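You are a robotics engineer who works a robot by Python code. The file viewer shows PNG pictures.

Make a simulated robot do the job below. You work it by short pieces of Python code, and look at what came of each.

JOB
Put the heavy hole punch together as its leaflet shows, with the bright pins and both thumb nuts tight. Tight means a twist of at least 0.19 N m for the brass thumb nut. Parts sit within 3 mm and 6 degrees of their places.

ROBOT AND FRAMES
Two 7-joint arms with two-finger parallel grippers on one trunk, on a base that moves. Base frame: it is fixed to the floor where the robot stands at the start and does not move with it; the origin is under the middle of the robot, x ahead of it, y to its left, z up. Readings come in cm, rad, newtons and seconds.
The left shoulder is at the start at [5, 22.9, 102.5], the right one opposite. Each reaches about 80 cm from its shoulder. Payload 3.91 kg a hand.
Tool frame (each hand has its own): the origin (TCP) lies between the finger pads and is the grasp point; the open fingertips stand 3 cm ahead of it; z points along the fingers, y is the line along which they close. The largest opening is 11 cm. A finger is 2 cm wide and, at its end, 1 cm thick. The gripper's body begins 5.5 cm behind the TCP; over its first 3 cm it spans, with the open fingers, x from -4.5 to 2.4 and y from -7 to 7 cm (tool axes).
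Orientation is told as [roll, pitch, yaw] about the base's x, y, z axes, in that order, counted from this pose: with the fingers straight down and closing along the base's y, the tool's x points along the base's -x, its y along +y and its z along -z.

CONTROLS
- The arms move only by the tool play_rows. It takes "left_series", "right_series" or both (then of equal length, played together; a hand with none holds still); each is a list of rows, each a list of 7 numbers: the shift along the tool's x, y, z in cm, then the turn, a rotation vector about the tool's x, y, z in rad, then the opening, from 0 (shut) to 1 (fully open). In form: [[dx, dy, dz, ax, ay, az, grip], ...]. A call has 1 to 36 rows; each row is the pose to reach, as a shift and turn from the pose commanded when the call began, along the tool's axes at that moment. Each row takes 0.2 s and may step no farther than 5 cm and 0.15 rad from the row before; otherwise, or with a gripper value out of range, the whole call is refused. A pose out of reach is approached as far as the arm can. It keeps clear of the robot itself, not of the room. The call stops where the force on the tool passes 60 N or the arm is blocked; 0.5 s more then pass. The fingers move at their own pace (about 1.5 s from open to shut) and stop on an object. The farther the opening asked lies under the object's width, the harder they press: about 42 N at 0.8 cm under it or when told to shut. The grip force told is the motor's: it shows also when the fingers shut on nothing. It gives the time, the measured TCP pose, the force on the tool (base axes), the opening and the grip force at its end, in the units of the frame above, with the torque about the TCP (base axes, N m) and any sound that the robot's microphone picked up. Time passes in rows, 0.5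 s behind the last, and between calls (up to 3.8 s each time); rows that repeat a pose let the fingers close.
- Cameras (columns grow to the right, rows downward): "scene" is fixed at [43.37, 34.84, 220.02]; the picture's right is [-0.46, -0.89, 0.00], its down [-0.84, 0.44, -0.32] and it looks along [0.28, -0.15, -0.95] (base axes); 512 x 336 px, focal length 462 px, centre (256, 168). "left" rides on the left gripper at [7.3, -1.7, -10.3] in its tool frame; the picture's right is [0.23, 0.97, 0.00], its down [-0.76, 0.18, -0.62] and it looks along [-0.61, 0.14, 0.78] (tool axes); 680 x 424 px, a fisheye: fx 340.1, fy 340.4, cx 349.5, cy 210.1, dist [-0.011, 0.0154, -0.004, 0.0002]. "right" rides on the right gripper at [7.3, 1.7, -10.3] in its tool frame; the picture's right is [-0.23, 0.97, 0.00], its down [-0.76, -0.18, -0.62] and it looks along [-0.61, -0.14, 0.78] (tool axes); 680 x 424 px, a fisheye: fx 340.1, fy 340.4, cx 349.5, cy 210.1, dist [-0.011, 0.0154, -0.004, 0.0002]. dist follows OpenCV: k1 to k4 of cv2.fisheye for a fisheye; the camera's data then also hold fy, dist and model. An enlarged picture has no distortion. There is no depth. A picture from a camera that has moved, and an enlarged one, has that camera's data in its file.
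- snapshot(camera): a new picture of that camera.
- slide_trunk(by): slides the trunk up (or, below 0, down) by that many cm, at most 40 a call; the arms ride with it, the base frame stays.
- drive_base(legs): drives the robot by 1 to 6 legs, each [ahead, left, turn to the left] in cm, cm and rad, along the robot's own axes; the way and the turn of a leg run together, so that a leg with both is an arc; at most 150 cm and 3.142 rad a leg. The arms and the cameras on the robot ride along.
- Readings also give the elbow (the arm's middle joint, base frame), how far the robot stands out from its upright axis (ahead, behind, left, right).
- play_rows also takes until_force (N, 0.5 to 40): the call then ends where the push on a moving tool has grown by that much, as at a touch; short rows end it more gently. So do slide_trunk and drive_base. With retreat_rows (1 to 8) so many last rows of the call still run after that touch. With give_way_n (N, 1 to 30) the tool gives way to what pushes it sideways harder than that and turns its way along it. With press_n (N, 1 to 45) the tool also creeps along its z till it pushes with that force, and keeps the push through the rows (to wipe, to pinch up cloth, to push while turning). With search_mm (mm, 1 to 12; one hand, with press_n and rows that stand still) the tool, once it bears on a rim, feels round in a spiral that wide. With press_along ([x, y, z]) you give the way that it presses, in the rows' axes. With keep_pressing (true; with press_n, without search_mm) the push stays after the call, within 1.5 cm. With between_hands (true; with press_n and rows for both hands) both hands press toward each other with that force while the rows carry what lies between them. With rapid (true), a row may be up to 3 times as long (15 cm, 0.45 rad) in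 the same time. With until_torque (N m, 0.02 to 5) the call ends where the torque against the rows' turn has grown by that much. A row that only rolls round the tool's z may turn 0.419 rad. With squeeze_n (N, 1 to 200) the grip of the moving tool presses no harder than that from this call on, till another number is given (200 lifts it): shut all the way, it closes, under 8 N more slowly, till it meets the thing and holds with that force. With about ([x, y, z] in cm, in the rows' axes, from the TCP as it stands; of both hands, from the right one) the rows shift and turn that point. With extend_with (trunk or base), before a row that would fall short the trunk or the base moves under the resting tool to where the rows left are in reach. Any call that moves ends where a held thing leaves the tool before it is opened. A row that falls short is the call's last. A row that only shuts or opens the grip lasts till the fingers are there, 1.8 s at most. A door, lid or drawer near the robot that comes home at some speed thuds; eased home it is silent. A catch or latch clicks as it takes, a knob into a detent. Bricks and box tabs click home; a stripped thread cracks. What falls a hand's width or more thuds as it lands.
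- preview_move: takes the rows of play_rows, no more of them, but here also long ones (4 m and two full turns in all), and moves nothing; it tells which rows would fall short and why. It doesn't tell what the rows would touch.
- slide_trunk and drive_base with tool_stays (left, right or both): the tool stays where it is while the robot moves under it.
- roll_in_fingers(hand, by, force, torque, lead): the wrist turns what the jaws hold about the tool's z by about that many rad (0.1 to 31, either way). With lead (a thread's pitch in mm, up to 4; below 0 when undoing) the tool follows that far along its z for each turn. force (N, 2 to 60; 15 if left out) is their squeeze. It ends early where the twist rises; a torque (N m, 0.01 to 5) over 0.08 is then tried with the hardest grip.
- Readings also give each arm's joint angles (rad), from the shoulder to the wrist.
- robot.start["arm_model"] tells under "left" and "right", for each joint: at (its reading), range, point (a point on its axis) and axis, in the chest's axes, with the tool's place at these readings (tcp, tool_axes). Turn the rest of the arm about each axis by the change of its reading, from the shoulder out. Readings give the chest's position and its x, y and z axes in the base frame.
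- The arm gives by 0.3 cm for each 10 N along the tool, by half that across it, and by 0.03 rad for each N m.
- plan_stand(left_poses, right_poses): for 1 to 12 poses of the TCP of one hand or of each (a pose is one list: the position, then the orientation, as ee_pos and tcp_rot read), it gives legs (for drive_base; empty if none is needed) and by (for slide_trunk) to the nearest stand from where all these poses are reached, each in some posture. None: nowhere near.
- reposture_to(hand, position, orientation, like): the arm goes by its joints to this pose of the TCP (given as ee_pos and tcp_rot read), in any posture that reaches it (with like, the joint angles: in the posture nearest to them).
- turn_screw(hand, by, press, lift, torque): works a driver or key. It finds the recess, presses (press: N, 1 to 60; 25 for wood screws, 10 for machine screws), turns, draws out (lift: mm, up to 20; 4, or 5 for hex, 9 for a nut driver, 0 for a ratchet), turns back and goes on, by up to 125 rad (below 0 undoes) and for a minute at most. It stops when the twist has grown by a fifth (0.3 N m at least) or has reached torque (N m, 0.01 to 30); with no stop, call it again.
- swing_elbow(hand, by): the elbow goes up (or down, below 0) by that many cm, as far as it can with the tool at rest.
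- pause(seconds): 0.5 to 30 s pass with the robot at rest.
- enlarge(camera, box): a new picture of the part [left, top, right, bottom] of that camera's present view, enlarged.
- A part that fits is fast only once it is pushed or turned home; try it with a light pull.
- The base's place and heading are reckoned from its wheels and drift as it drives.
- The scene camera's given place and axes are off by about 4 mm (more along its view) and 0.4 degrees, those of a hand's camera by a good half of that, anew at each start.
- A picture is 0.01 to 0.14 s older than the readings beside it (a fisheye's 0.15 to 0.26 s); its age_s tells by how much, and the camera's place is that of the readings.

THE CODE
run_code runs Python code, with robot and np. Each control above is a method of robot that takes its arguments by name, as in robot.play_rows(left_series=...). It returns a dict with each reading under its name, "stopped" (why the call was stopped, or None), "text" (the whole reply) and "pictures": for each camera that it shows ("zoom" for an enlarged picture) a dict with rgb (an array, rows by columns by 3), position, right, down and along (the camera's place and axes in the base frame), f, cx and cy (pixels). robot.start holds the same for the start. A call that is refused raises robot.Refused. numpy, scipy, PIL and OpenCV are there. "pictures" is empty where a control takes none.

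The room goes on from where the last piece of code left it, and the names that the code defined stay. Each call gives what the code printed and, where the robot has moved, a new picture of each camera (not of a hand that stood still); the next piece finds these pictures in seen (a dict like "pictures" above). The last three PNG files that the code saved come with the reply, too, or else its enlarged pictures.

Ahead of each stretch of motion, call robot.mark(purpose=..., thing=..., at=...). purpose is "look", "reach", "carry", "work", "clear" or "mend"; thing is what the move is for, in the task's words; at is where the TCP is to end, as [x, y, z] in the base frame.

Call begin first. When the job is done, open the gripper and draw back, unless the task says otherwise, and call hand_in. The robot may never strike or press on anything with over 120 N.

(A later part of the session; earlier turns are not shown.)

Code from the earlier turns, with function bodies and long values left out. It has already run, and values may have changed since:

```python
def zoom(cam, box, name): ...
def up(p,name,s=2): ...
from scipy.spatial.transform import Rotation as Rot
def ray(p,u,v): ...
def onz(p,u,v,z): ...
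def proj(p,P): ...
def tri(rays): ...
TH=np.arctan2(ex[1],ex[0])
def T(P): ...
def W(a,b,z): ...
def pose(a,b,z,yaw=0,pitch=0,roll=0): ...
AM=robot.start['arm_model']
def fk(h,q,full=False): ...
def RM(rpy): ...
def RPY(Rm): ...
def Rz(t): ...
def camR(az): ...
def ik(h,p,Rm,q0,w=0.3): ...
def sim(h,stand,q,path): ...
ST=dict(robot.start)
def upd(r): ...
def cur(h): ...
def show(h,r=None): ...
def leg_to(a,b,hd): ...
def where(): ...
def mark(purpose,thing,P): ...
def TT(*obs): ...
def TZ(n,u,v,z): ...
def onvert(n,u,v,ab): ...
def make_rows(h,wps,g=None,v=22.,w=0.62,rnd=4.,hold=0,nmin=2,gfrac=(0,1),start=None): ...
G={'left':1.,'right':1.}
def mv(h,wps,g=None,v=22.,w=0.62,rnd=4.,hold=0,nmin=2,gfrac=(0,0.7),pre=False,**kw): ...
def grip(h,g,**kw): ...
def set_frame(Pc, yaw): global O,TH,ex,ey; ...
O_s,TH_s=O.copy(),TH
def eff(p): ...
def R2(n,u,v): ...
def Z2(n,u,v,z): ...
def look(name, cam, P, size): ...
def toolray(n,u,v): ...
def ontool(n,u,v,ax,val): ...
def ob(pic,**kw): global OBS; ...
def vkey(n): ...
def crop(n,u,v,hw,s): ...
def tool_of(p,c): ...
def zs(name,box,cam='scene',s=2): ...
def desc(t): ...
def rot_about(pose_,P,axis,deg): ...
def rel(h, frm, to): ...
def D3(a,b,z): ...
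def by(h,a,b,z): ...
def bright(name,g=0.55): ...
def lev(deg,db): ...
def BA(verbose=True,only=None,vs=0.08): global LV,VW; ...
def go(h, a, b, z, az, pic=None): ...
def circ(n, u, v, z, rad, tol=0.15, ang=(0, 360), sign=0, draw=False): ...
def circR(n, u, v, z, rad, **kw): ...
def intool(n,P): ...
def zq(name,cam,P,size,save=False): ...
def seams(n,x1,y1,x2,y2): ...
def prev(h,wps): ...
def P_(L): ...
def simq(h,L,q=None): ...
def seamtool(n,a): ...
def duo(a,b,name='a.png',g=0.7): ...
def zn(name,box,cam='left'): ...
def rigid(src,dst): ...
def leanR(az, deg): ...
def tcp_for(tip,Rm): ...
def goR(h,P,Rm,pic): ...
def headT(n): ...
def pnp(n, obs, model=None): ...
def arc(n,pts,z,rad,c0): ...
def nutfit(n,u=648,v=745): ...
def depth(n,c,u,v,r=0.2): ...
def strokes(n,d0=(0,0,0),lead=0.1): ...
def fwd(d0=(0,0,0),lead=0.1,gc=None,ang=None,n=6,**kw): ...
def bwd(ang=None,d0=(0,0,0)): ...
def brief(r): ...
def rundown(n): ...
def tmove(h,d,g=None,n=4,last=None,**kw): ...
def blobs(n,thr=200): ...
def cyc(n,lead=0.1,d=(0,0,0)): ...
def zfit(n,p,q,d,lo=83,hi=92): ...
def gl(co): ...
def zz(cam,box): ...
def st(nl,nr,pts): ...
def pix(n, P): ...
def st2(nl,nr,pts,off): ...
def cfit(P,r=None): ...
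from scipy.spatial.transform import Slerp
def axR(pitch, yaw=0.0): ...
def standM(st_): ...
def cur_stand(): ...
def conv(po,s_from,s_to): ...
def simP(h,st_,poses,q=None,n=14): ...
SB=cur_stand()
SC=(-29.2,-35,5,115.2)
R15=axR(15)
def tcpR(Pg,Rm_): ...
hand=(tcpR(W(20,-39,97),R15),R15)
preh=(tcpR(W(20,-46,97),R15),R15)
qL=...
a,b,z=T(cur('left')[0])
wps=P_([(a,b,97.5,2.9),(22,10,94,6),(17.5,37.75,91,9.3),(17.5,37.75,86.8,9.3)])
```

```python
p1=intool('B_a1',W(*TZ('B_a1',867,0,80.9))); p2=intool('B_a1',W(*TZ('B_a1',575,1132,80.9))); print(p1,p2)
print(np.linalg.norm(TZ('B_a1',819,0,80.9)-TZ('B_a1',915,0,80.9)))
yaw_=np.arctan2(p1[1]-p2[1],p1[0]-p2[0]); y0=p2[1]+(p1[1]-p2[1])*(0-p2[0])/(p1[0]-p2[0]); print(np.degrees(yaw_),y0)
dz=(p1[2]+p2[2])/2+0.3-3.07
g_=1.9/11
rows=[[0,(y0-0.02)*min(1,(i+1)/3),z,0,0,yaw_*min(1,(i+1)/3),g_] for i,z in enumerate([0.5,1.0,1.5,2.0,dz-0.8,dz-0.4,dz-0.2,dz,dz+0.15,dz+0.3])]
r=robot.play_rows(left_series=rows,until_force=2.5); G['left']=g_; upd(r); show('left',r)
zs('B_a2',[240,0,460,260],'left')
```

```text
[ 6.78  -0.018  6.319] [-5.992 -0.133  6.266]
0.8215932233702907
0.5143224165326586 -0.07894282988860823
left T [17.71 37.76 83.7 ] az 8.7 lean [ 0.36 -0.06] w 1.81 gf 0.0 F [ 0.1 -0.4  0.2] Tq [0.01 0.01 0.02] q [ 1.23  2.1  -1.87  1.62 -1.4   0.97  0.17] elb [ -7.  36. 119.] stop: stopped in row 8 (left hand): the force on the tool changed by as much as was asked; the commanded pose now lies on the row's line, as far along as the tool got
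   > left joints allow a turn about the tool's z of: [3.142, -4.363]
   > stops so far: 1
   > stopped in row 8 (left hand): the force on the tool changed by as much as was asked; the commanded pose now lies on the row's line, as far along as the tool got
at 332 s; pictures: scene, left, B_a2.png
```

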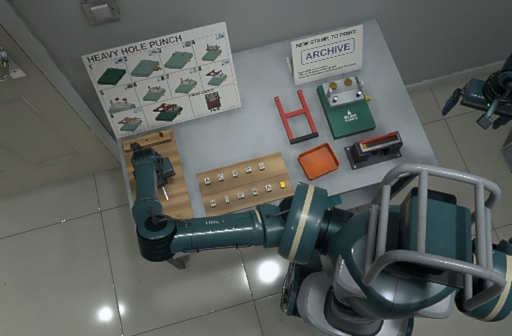

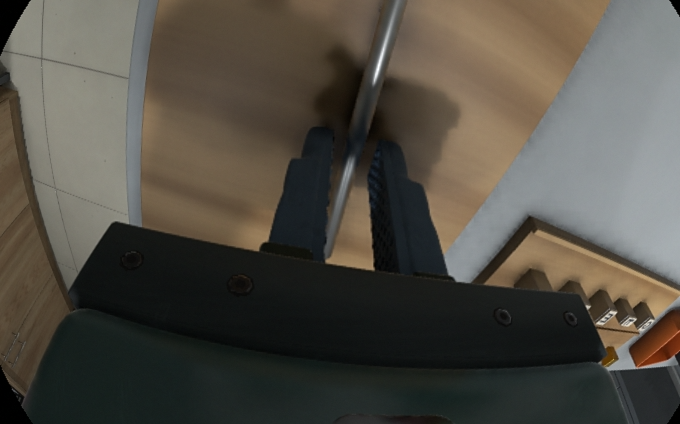

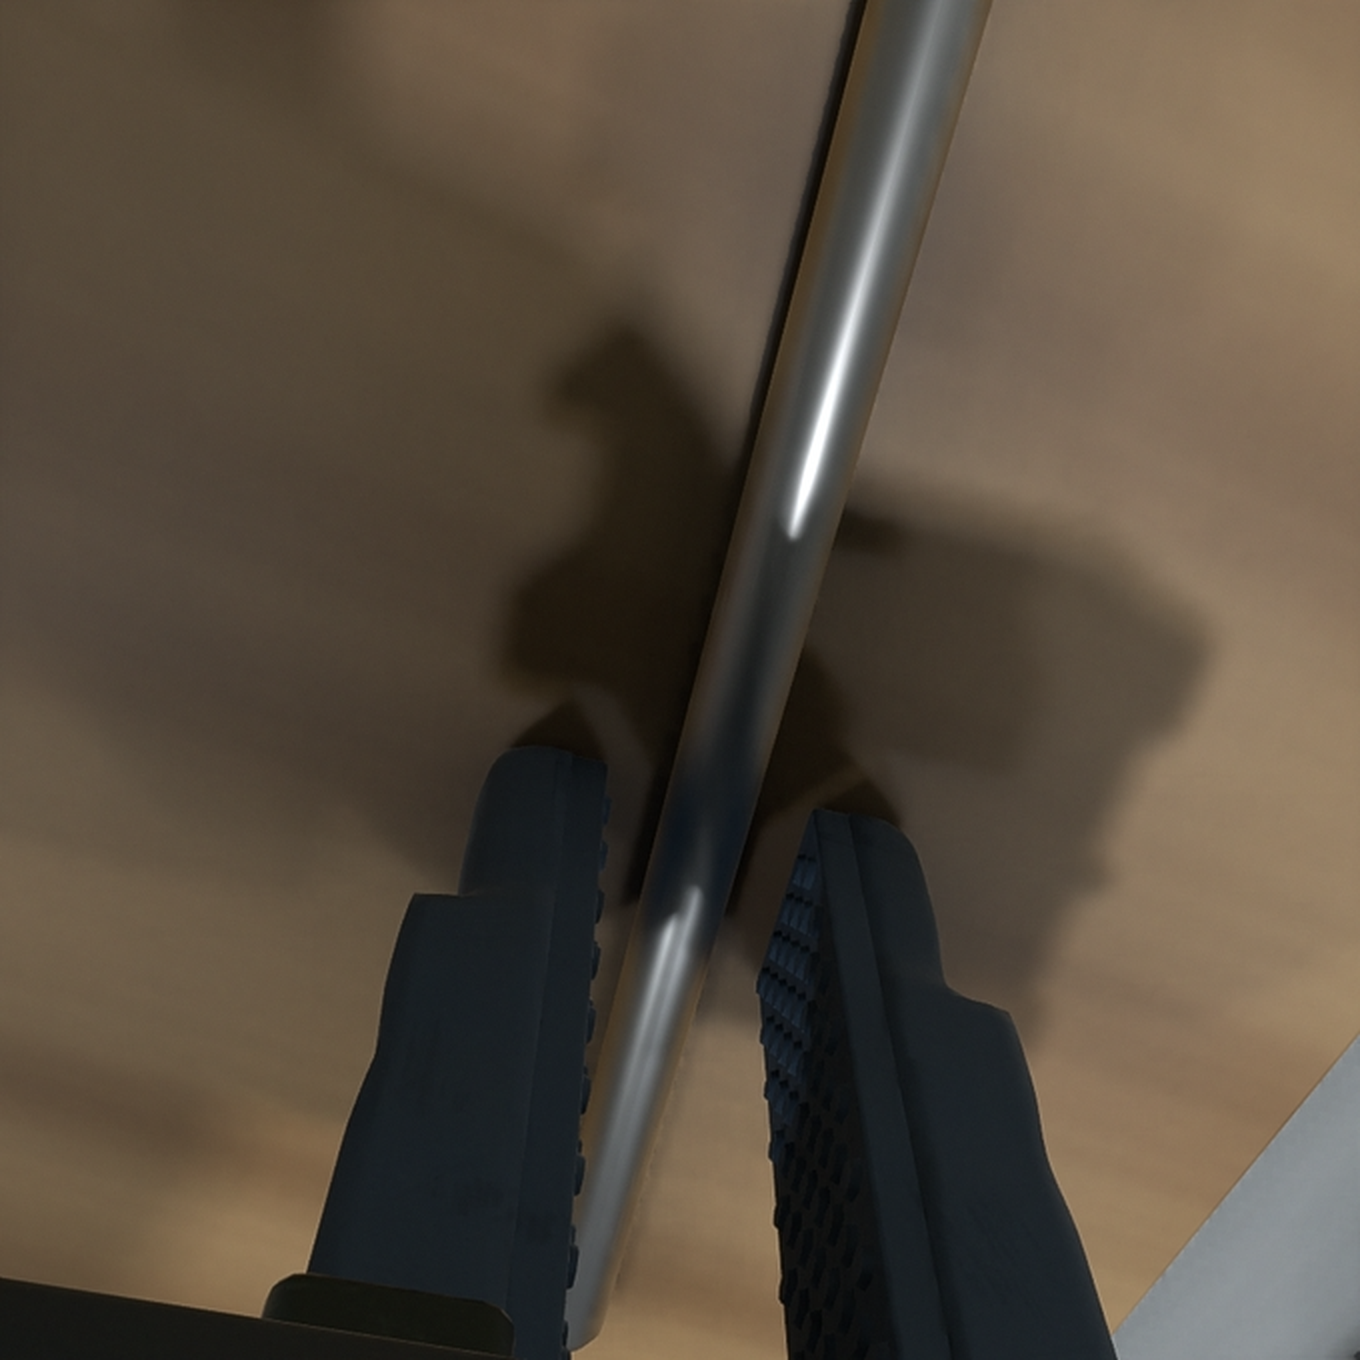

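```python
r=robot.play_rows(left_series=[[0,0,-0.04,0,0,0,G['left']],[0,0,-0.04,0,0,0,0.0]],squeeze_n=22); G['left']=0.0; upd(r); show('left',r)
zs('B_a3',[240,0,460,260],'left')
a,b,z=T(cur('left')[0])
HL=(W(20,-32.3,99.7),camR(-90))
wl=P_([(a,b,91.5,8.7),(20,8,97,-40)])+[conv(HL,SC,SB)]
preh=(tcpR(W(20,-46.5,97),R15),R15)
wr=[conv(preh,SC,SB)]
print(desc(wl[-1]),desc(wr[0]),desc(cur('right')))
print(prev('left',wl),prev('right',wr))
rl=make_rows('left',wl,rnd=3); rr=make_rows('right',wr,g=2.8); print(len(rl),len(rr))
```

```text
left T [17.58 37.75 83.9 ] az 8.7 lean [ 0.36 -0.06] w 0.64 gf 30.1 F [ 0.4 -1.1 -0.1] Tq [ 0.03  0.02 -0.03] q [ 1.23  2.1  -1.87  1.63 -1.4   0.97  0.17] elb [ -8.  36. 119.] stop: None
   > left joints allow a turn about the tool's z of: [3.142, -4.363]
   > stops so far: 1
[ 12.66 -38.87  99.64] az -127.85 lean [0. 0.] [  2.85 -51.49  97.42] az 52.15 lean [36.35 49.71] [  0.59 -41.22 122.01] az 147.09 lean [-0.08  0.19]
every row is in reach
every row is in reach
True True
23 18
at 333 s; pictures: scene, left, B_a3.png
```

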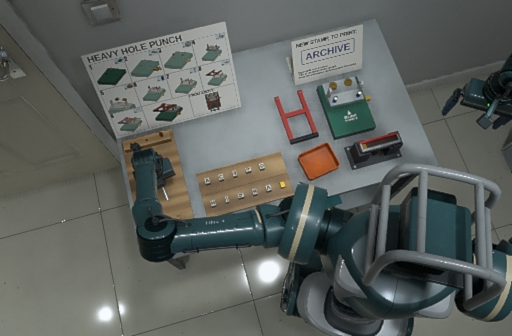

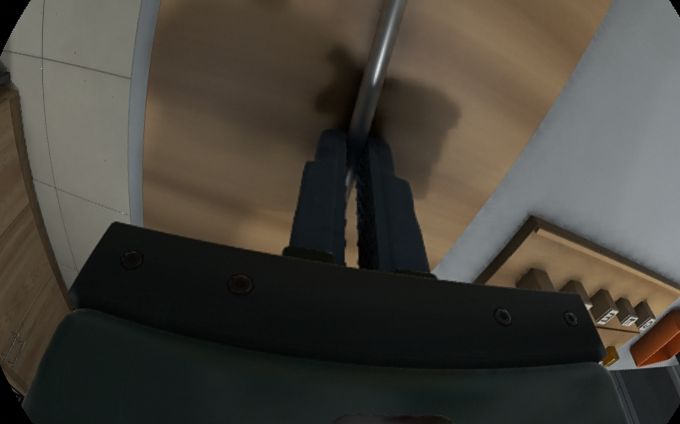

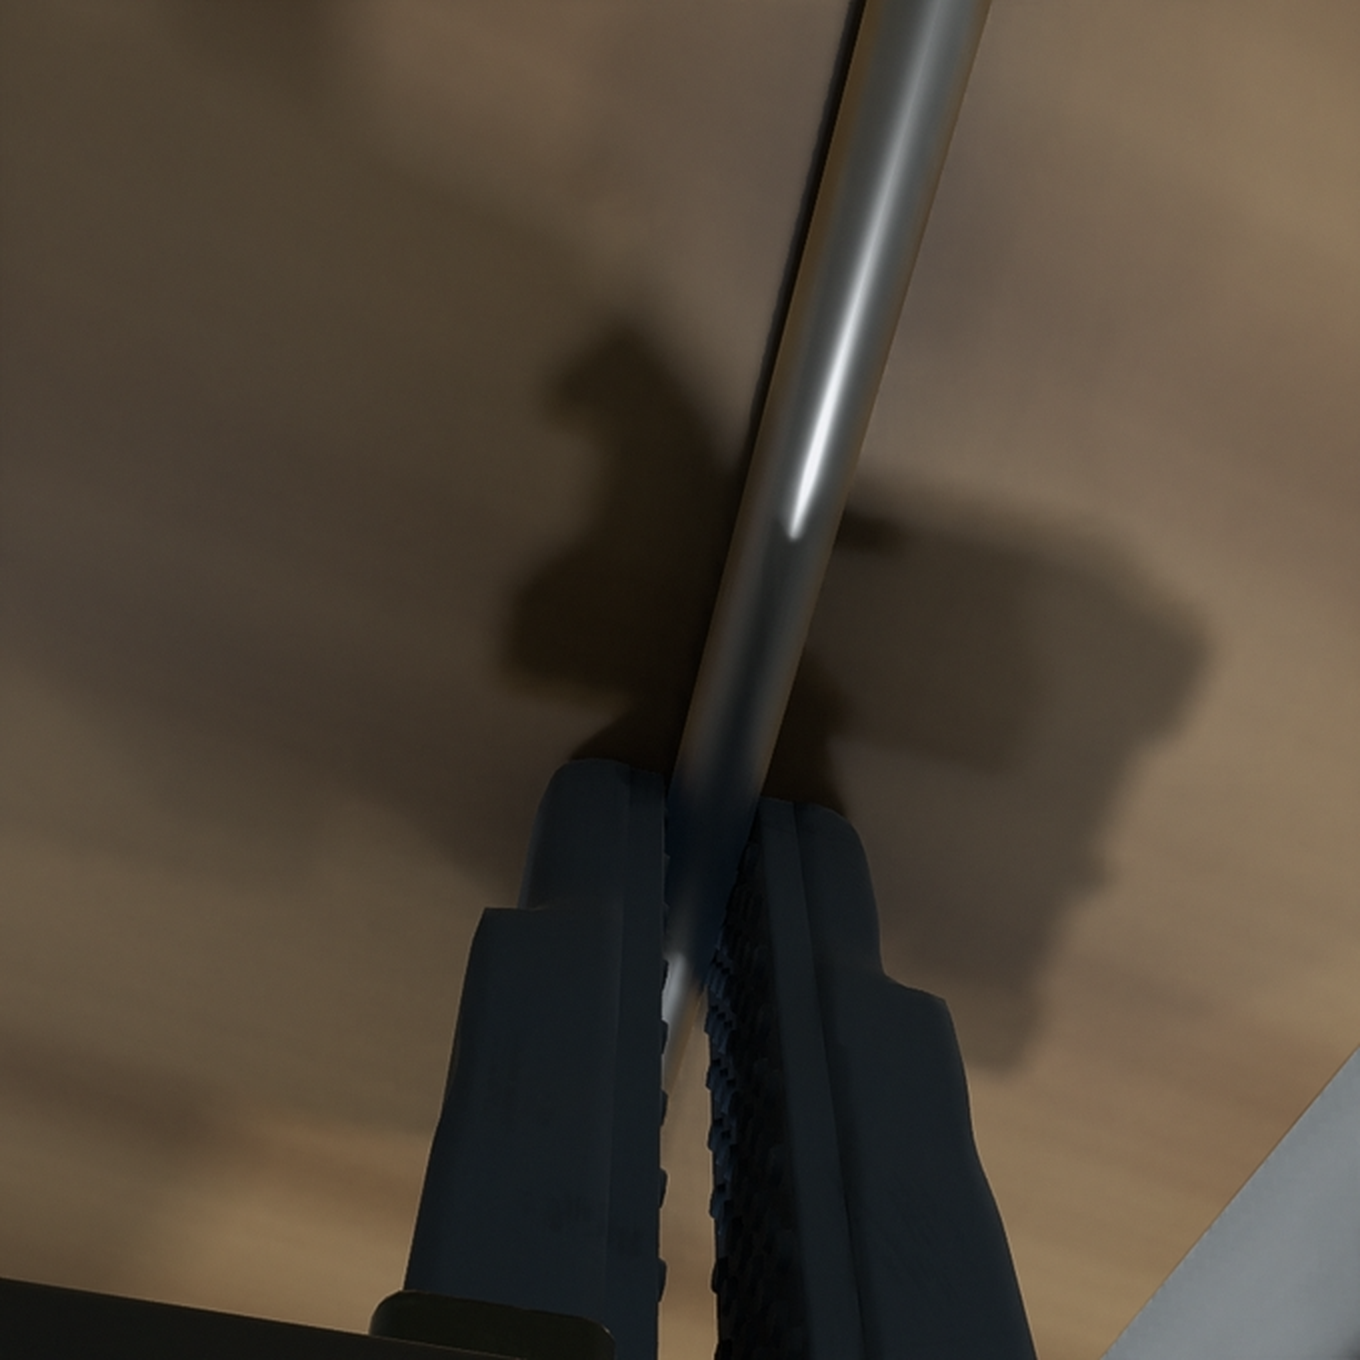

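```python
mark('carry','axle',wl[-1][0])
rr=make_rows('right',wr,g=2.8,nmin=21)
rr=[list(x) for x in rr]; rl=[list(x) for x in rl]
while len(rr)<len(rl): rr.append(rr[-1])
while len(rl)<len(rr): rl.append(rl[-1])
r=robot.play_rows(left_series=rl,right_series=rr); G['right']=2.8/11; upd(r); show('left',r); show('right',r)
print(leg_to(*SC[:3]), ST['stands out'])
```

```text
left T [ 12.59 -38.96  99.36] az -128.0 lean [-0.12  0.31] w 0.64 gf 29.5 F [ 0.  -0.1 -0.5] Tq [ 0.03 -0.02 -0.06] q [ 1.52  0.13 -1.39  1.31 -1.66  1.73 -0.48] elb [ 16. -10. 114.] stop: None
   > left joints allow a turn about the tool's z of: [2.443, -3.491]
   > right joints allow a turn about the tool's z of: [5.236, -1.571]
   > stops so far: 1
right T [  2.96 -51.57  97.46] az 52.4 lean [34.14 43.56] w 2.81 gf 0.0 F [-0.8 -0.2 -0.3] Tq [0.01 0.03 0.01] q [ 1.2   1.08 -1.47  1.61 -0.35  0.91 -1.64] elb [-37. -63. 110.] stop: None
   > left joints allow a turn about the tool's z of: [2.443, -3.491]
   > right joints allow a turn about the tool's z of: [5.236, -1.571]
   > stops so far: 1
[4.463606096046166, -24.58380834361085, 0.6605773760074223] [55.0, 29.5, 31.3, 55.5]
at 338 s; pictures: scene, right, left
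```

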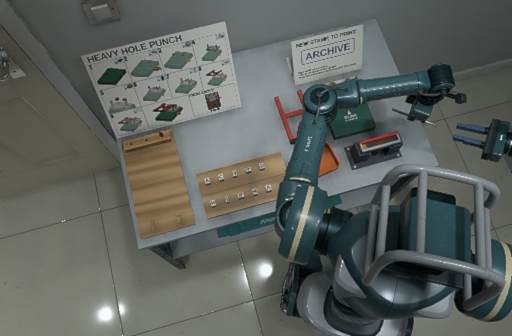

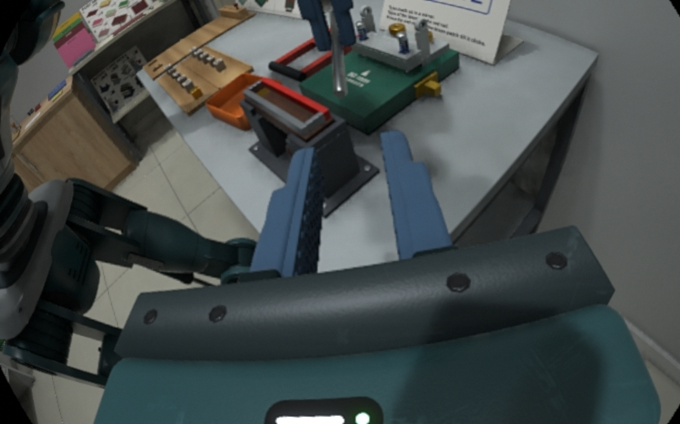

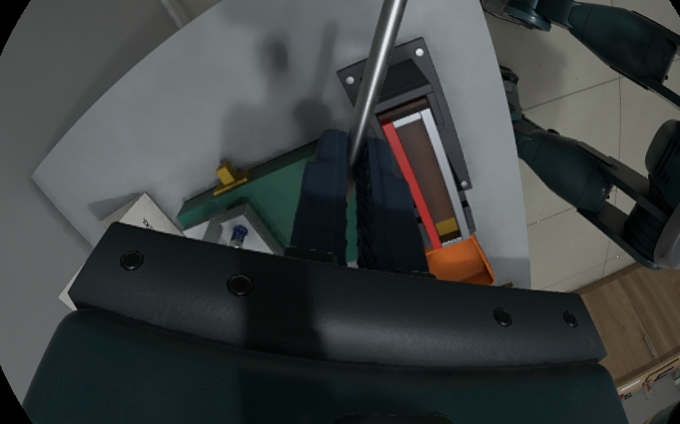

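```python
def Ts(P):
    v=np.array(P)-O_s; c_,s_=np.cos(TH_s),np.sin(TH_s); return np.array([c_*v[0]+s_*v[1],-s_*v[0]+c_*v[1],P[2]])
print(Ts(Z2('B_base',42,472,0)),Ts(Z2('B_base',52,462,0)),Ts(Z2('B_base',805,167,80)))
zs('B_wh',[440,0,680,300],'left')
zs('B_h1',[280,0,420,140],'right')
```

```text
[ 3.975 46.45   0.   ] [ 5.02  44.562  0.   ] [ -0.578 -49.565  80.   ]
at 338 s; pictures: B_wh.png, B_h1.png
```

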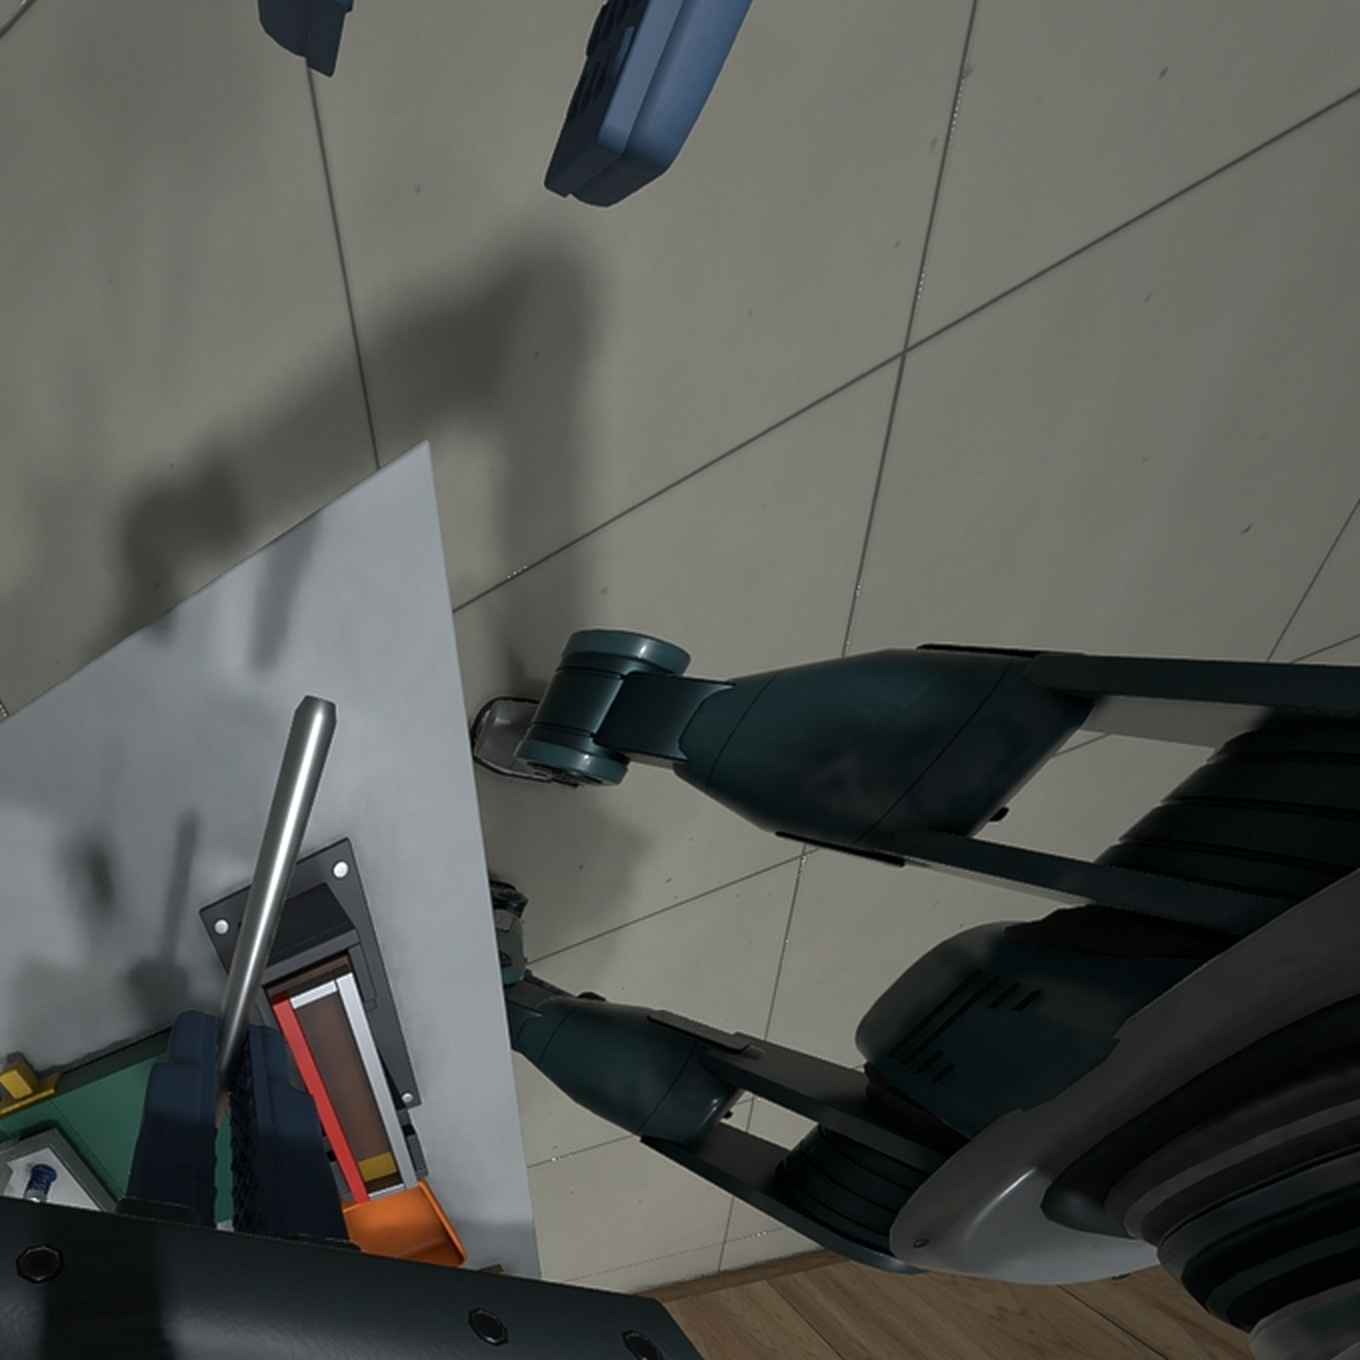

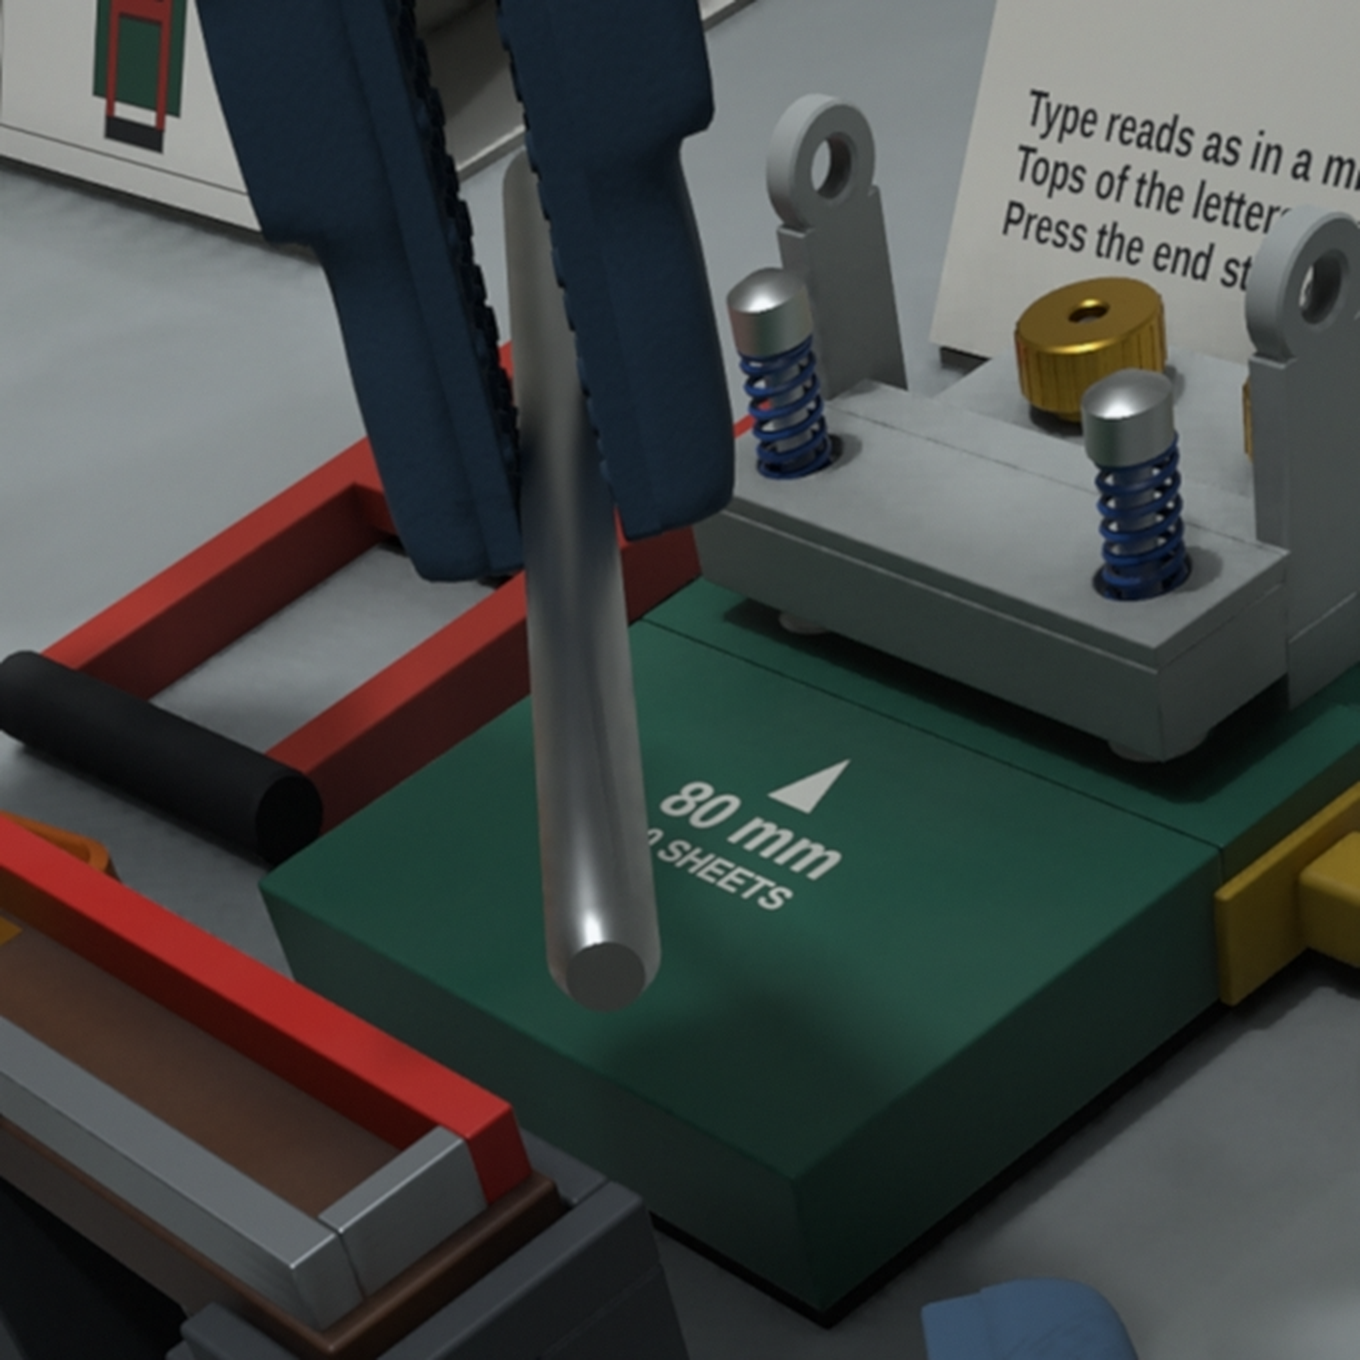

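```python
SC=(-28.6,-35,5,115.2)
mark('carry','axle',W(20.6,-32.3,99.5))
r=robot.drive_base(legs=[leg_to(*SC[:3])]); upd(r); where(); show('left',r); show('right',r)
zs('C_h1',[280,0,420,140],'right')
zs('C_h1l',[250,0,510,120],'left')
zq('C_h1w','right',W(28,-26,85),22,save=True)
```

```text
base [-28.588 -35.239   0.   ] 6.399313279409648 chest [33.24, -19.62, 114.87] out [55.0, 29.5, 31.2, 55.6]
left T [ 20.64 -31.    99.28] az -88.4 lean [-0.12  0.11] w 0.64 gf 30.2 F [ 0.3  0.3 -0.3] Tq [ 0.03 -0.    0.02] q [ 1.52  0.13 -1.39  1.32 -1.66  1.73 -0.48] elb [  4.  -6. 114.] stop: None
   > stops so far: 1
right T [ 21.27 -46.95  97.38] az 91.9 lean [-1.51 55.31] w 2.81 gf 0.1 F [ 0.3 -0.7  0.6] Tq [-0.01 -0.    0.01] q [ 1.2   1.08 -1.47  1.61 -0.35  0.91 -1.64] elb [ -3. -82. 109.] stop: None
   > stops so far: 1
at 340 s; pictures: scene, right, left, C_h1.png, C_h1l.png, C_h1w.png
```

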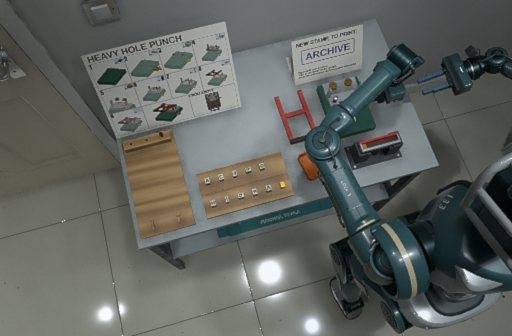

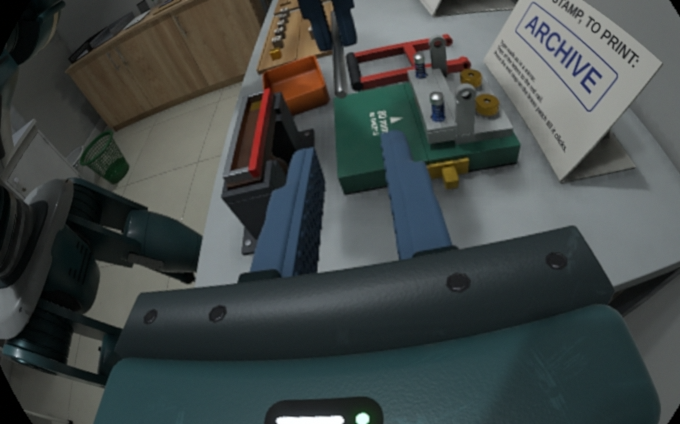

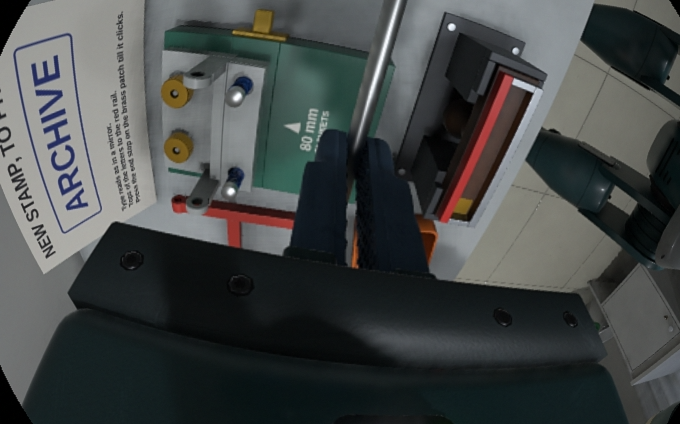

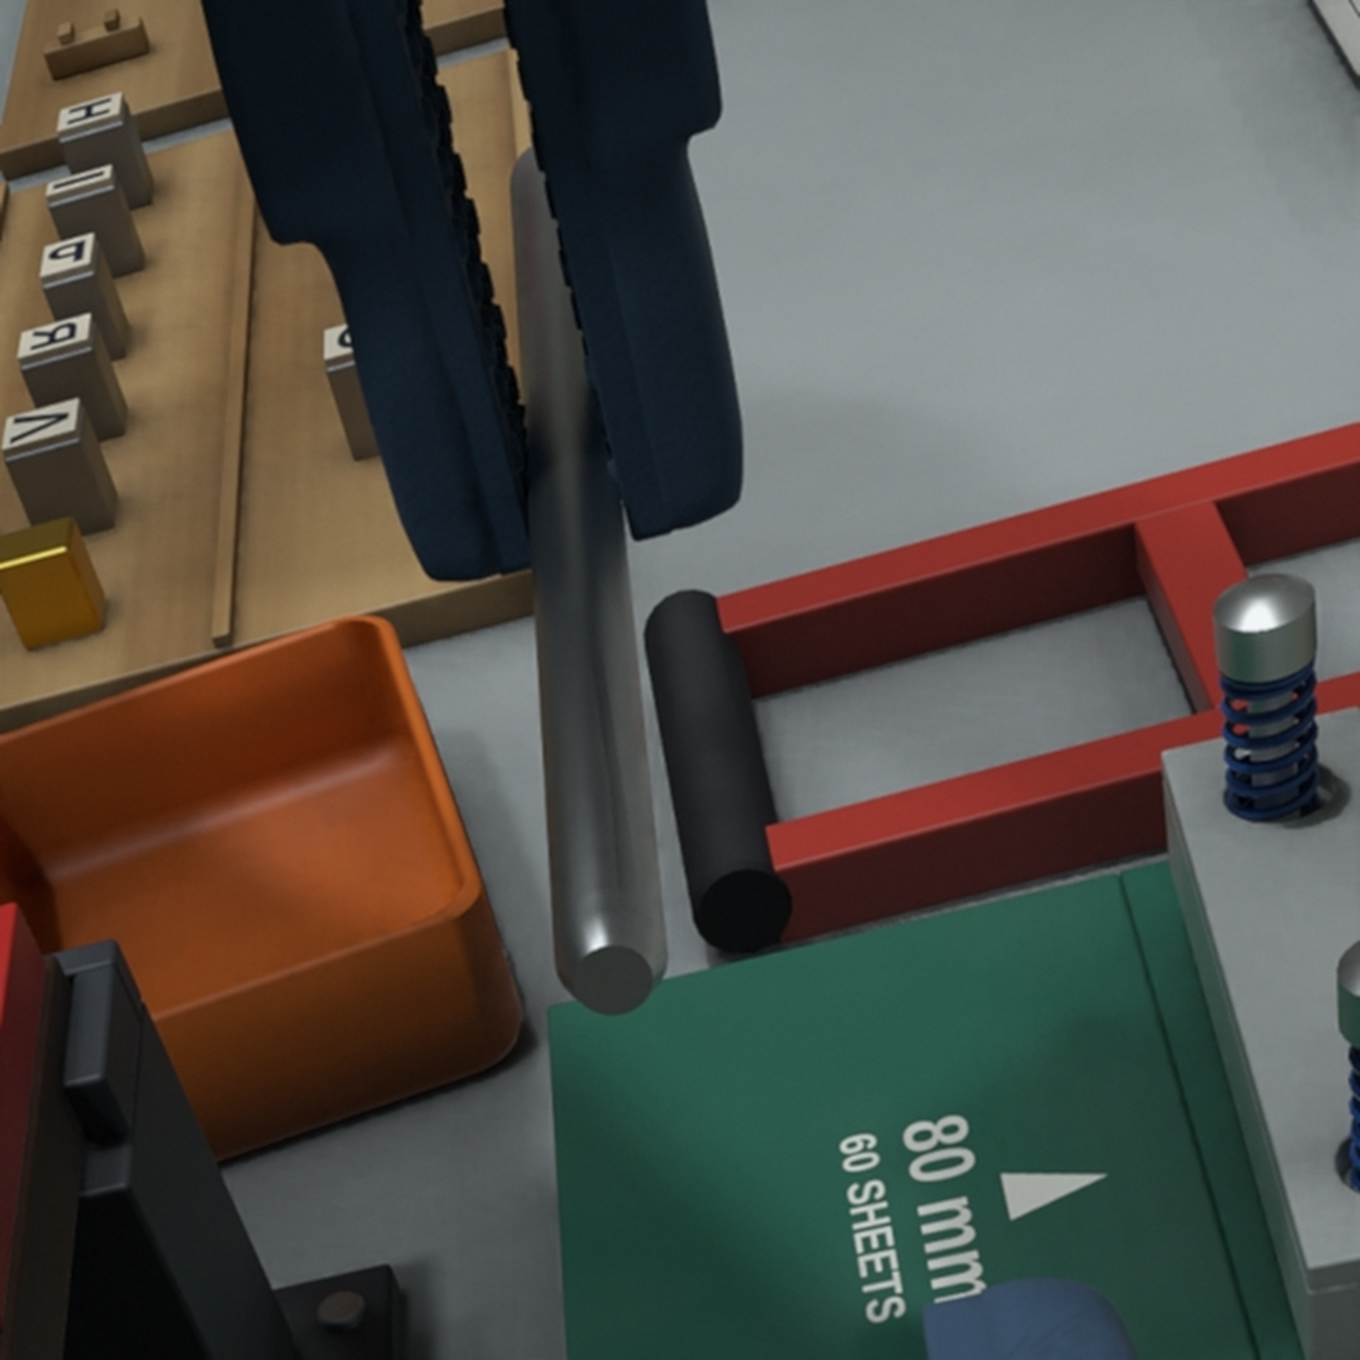

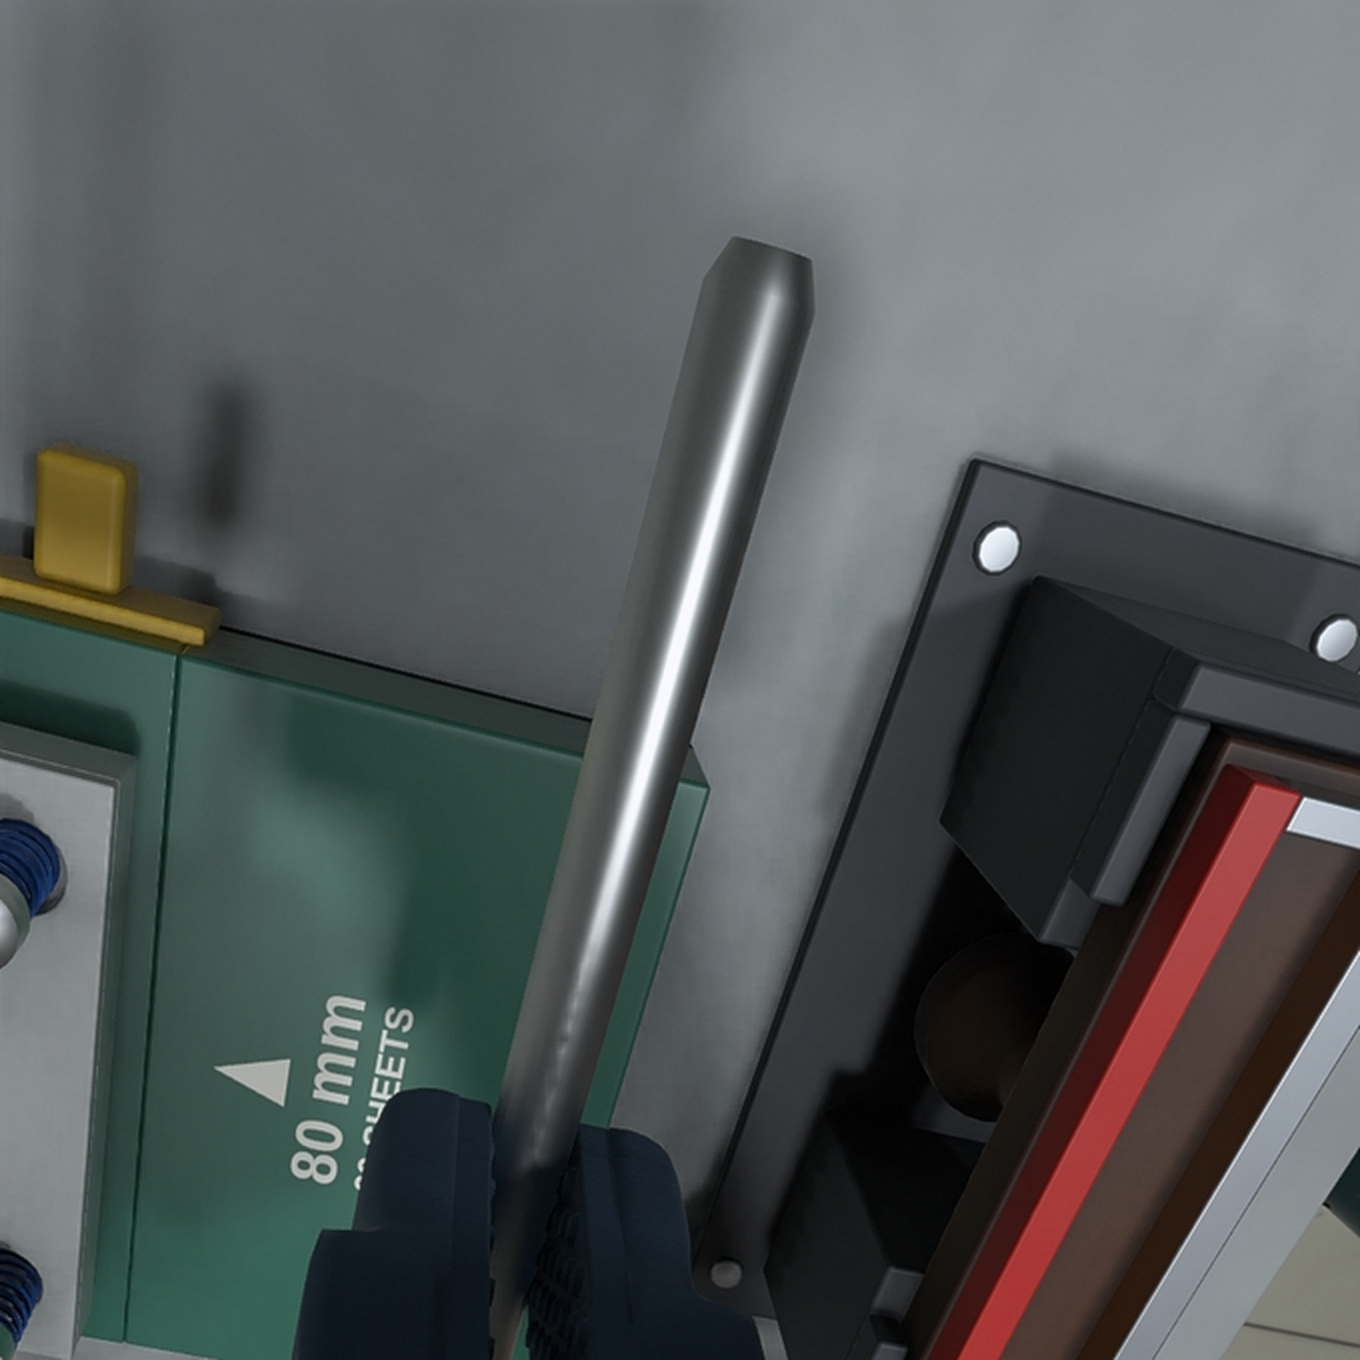

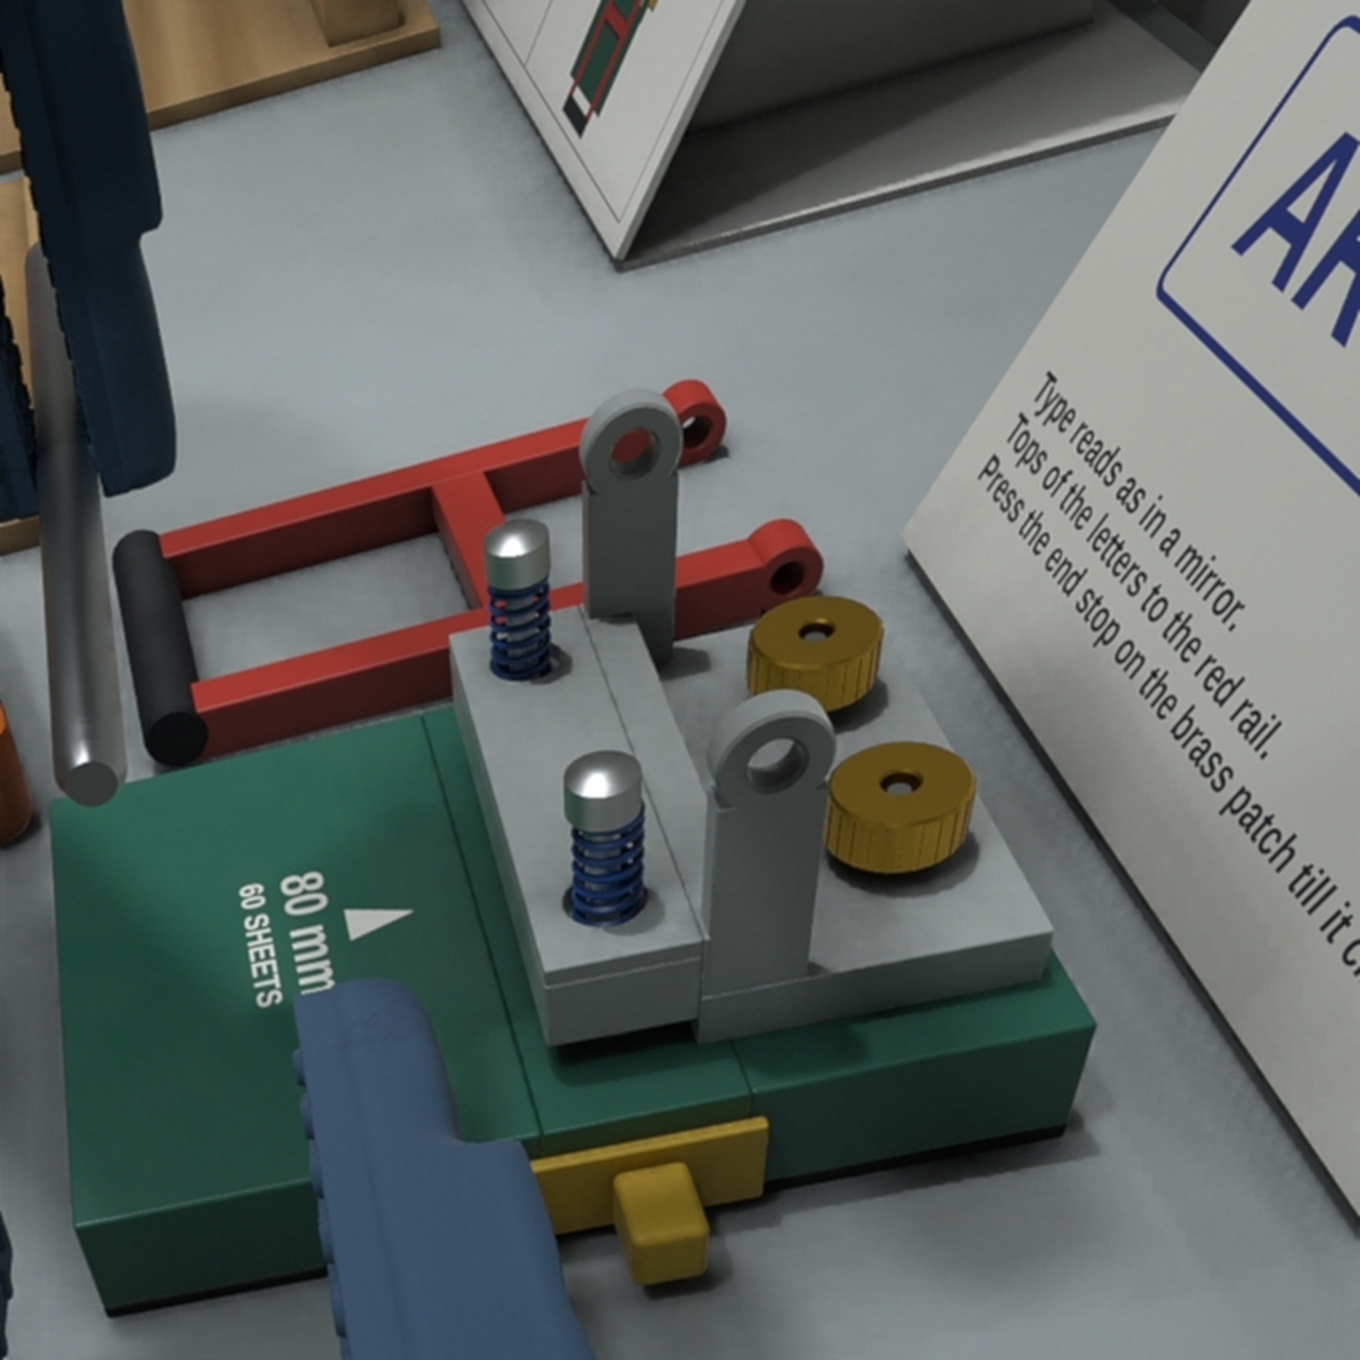

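```python
zs('C_h1p',[150,10,410,230],'left')
fR=pnp('C_h1w',{'B.BR':(1095,1024),'B.FR':(76,1224),'B.FL':(51,801),'B.seamBR':(751,1095),'B.tip':(412,911),'B.seamFL':(422,715)})
print(T(fR(W(28.2,-26.3,83))))
```

```text
pnp shift [-0.118  1.077 -0.263] yaw 1.62 res 0.052
[ 28.047 -25.145  82.737]
at 340 s; pictures: C_h1p.png
```

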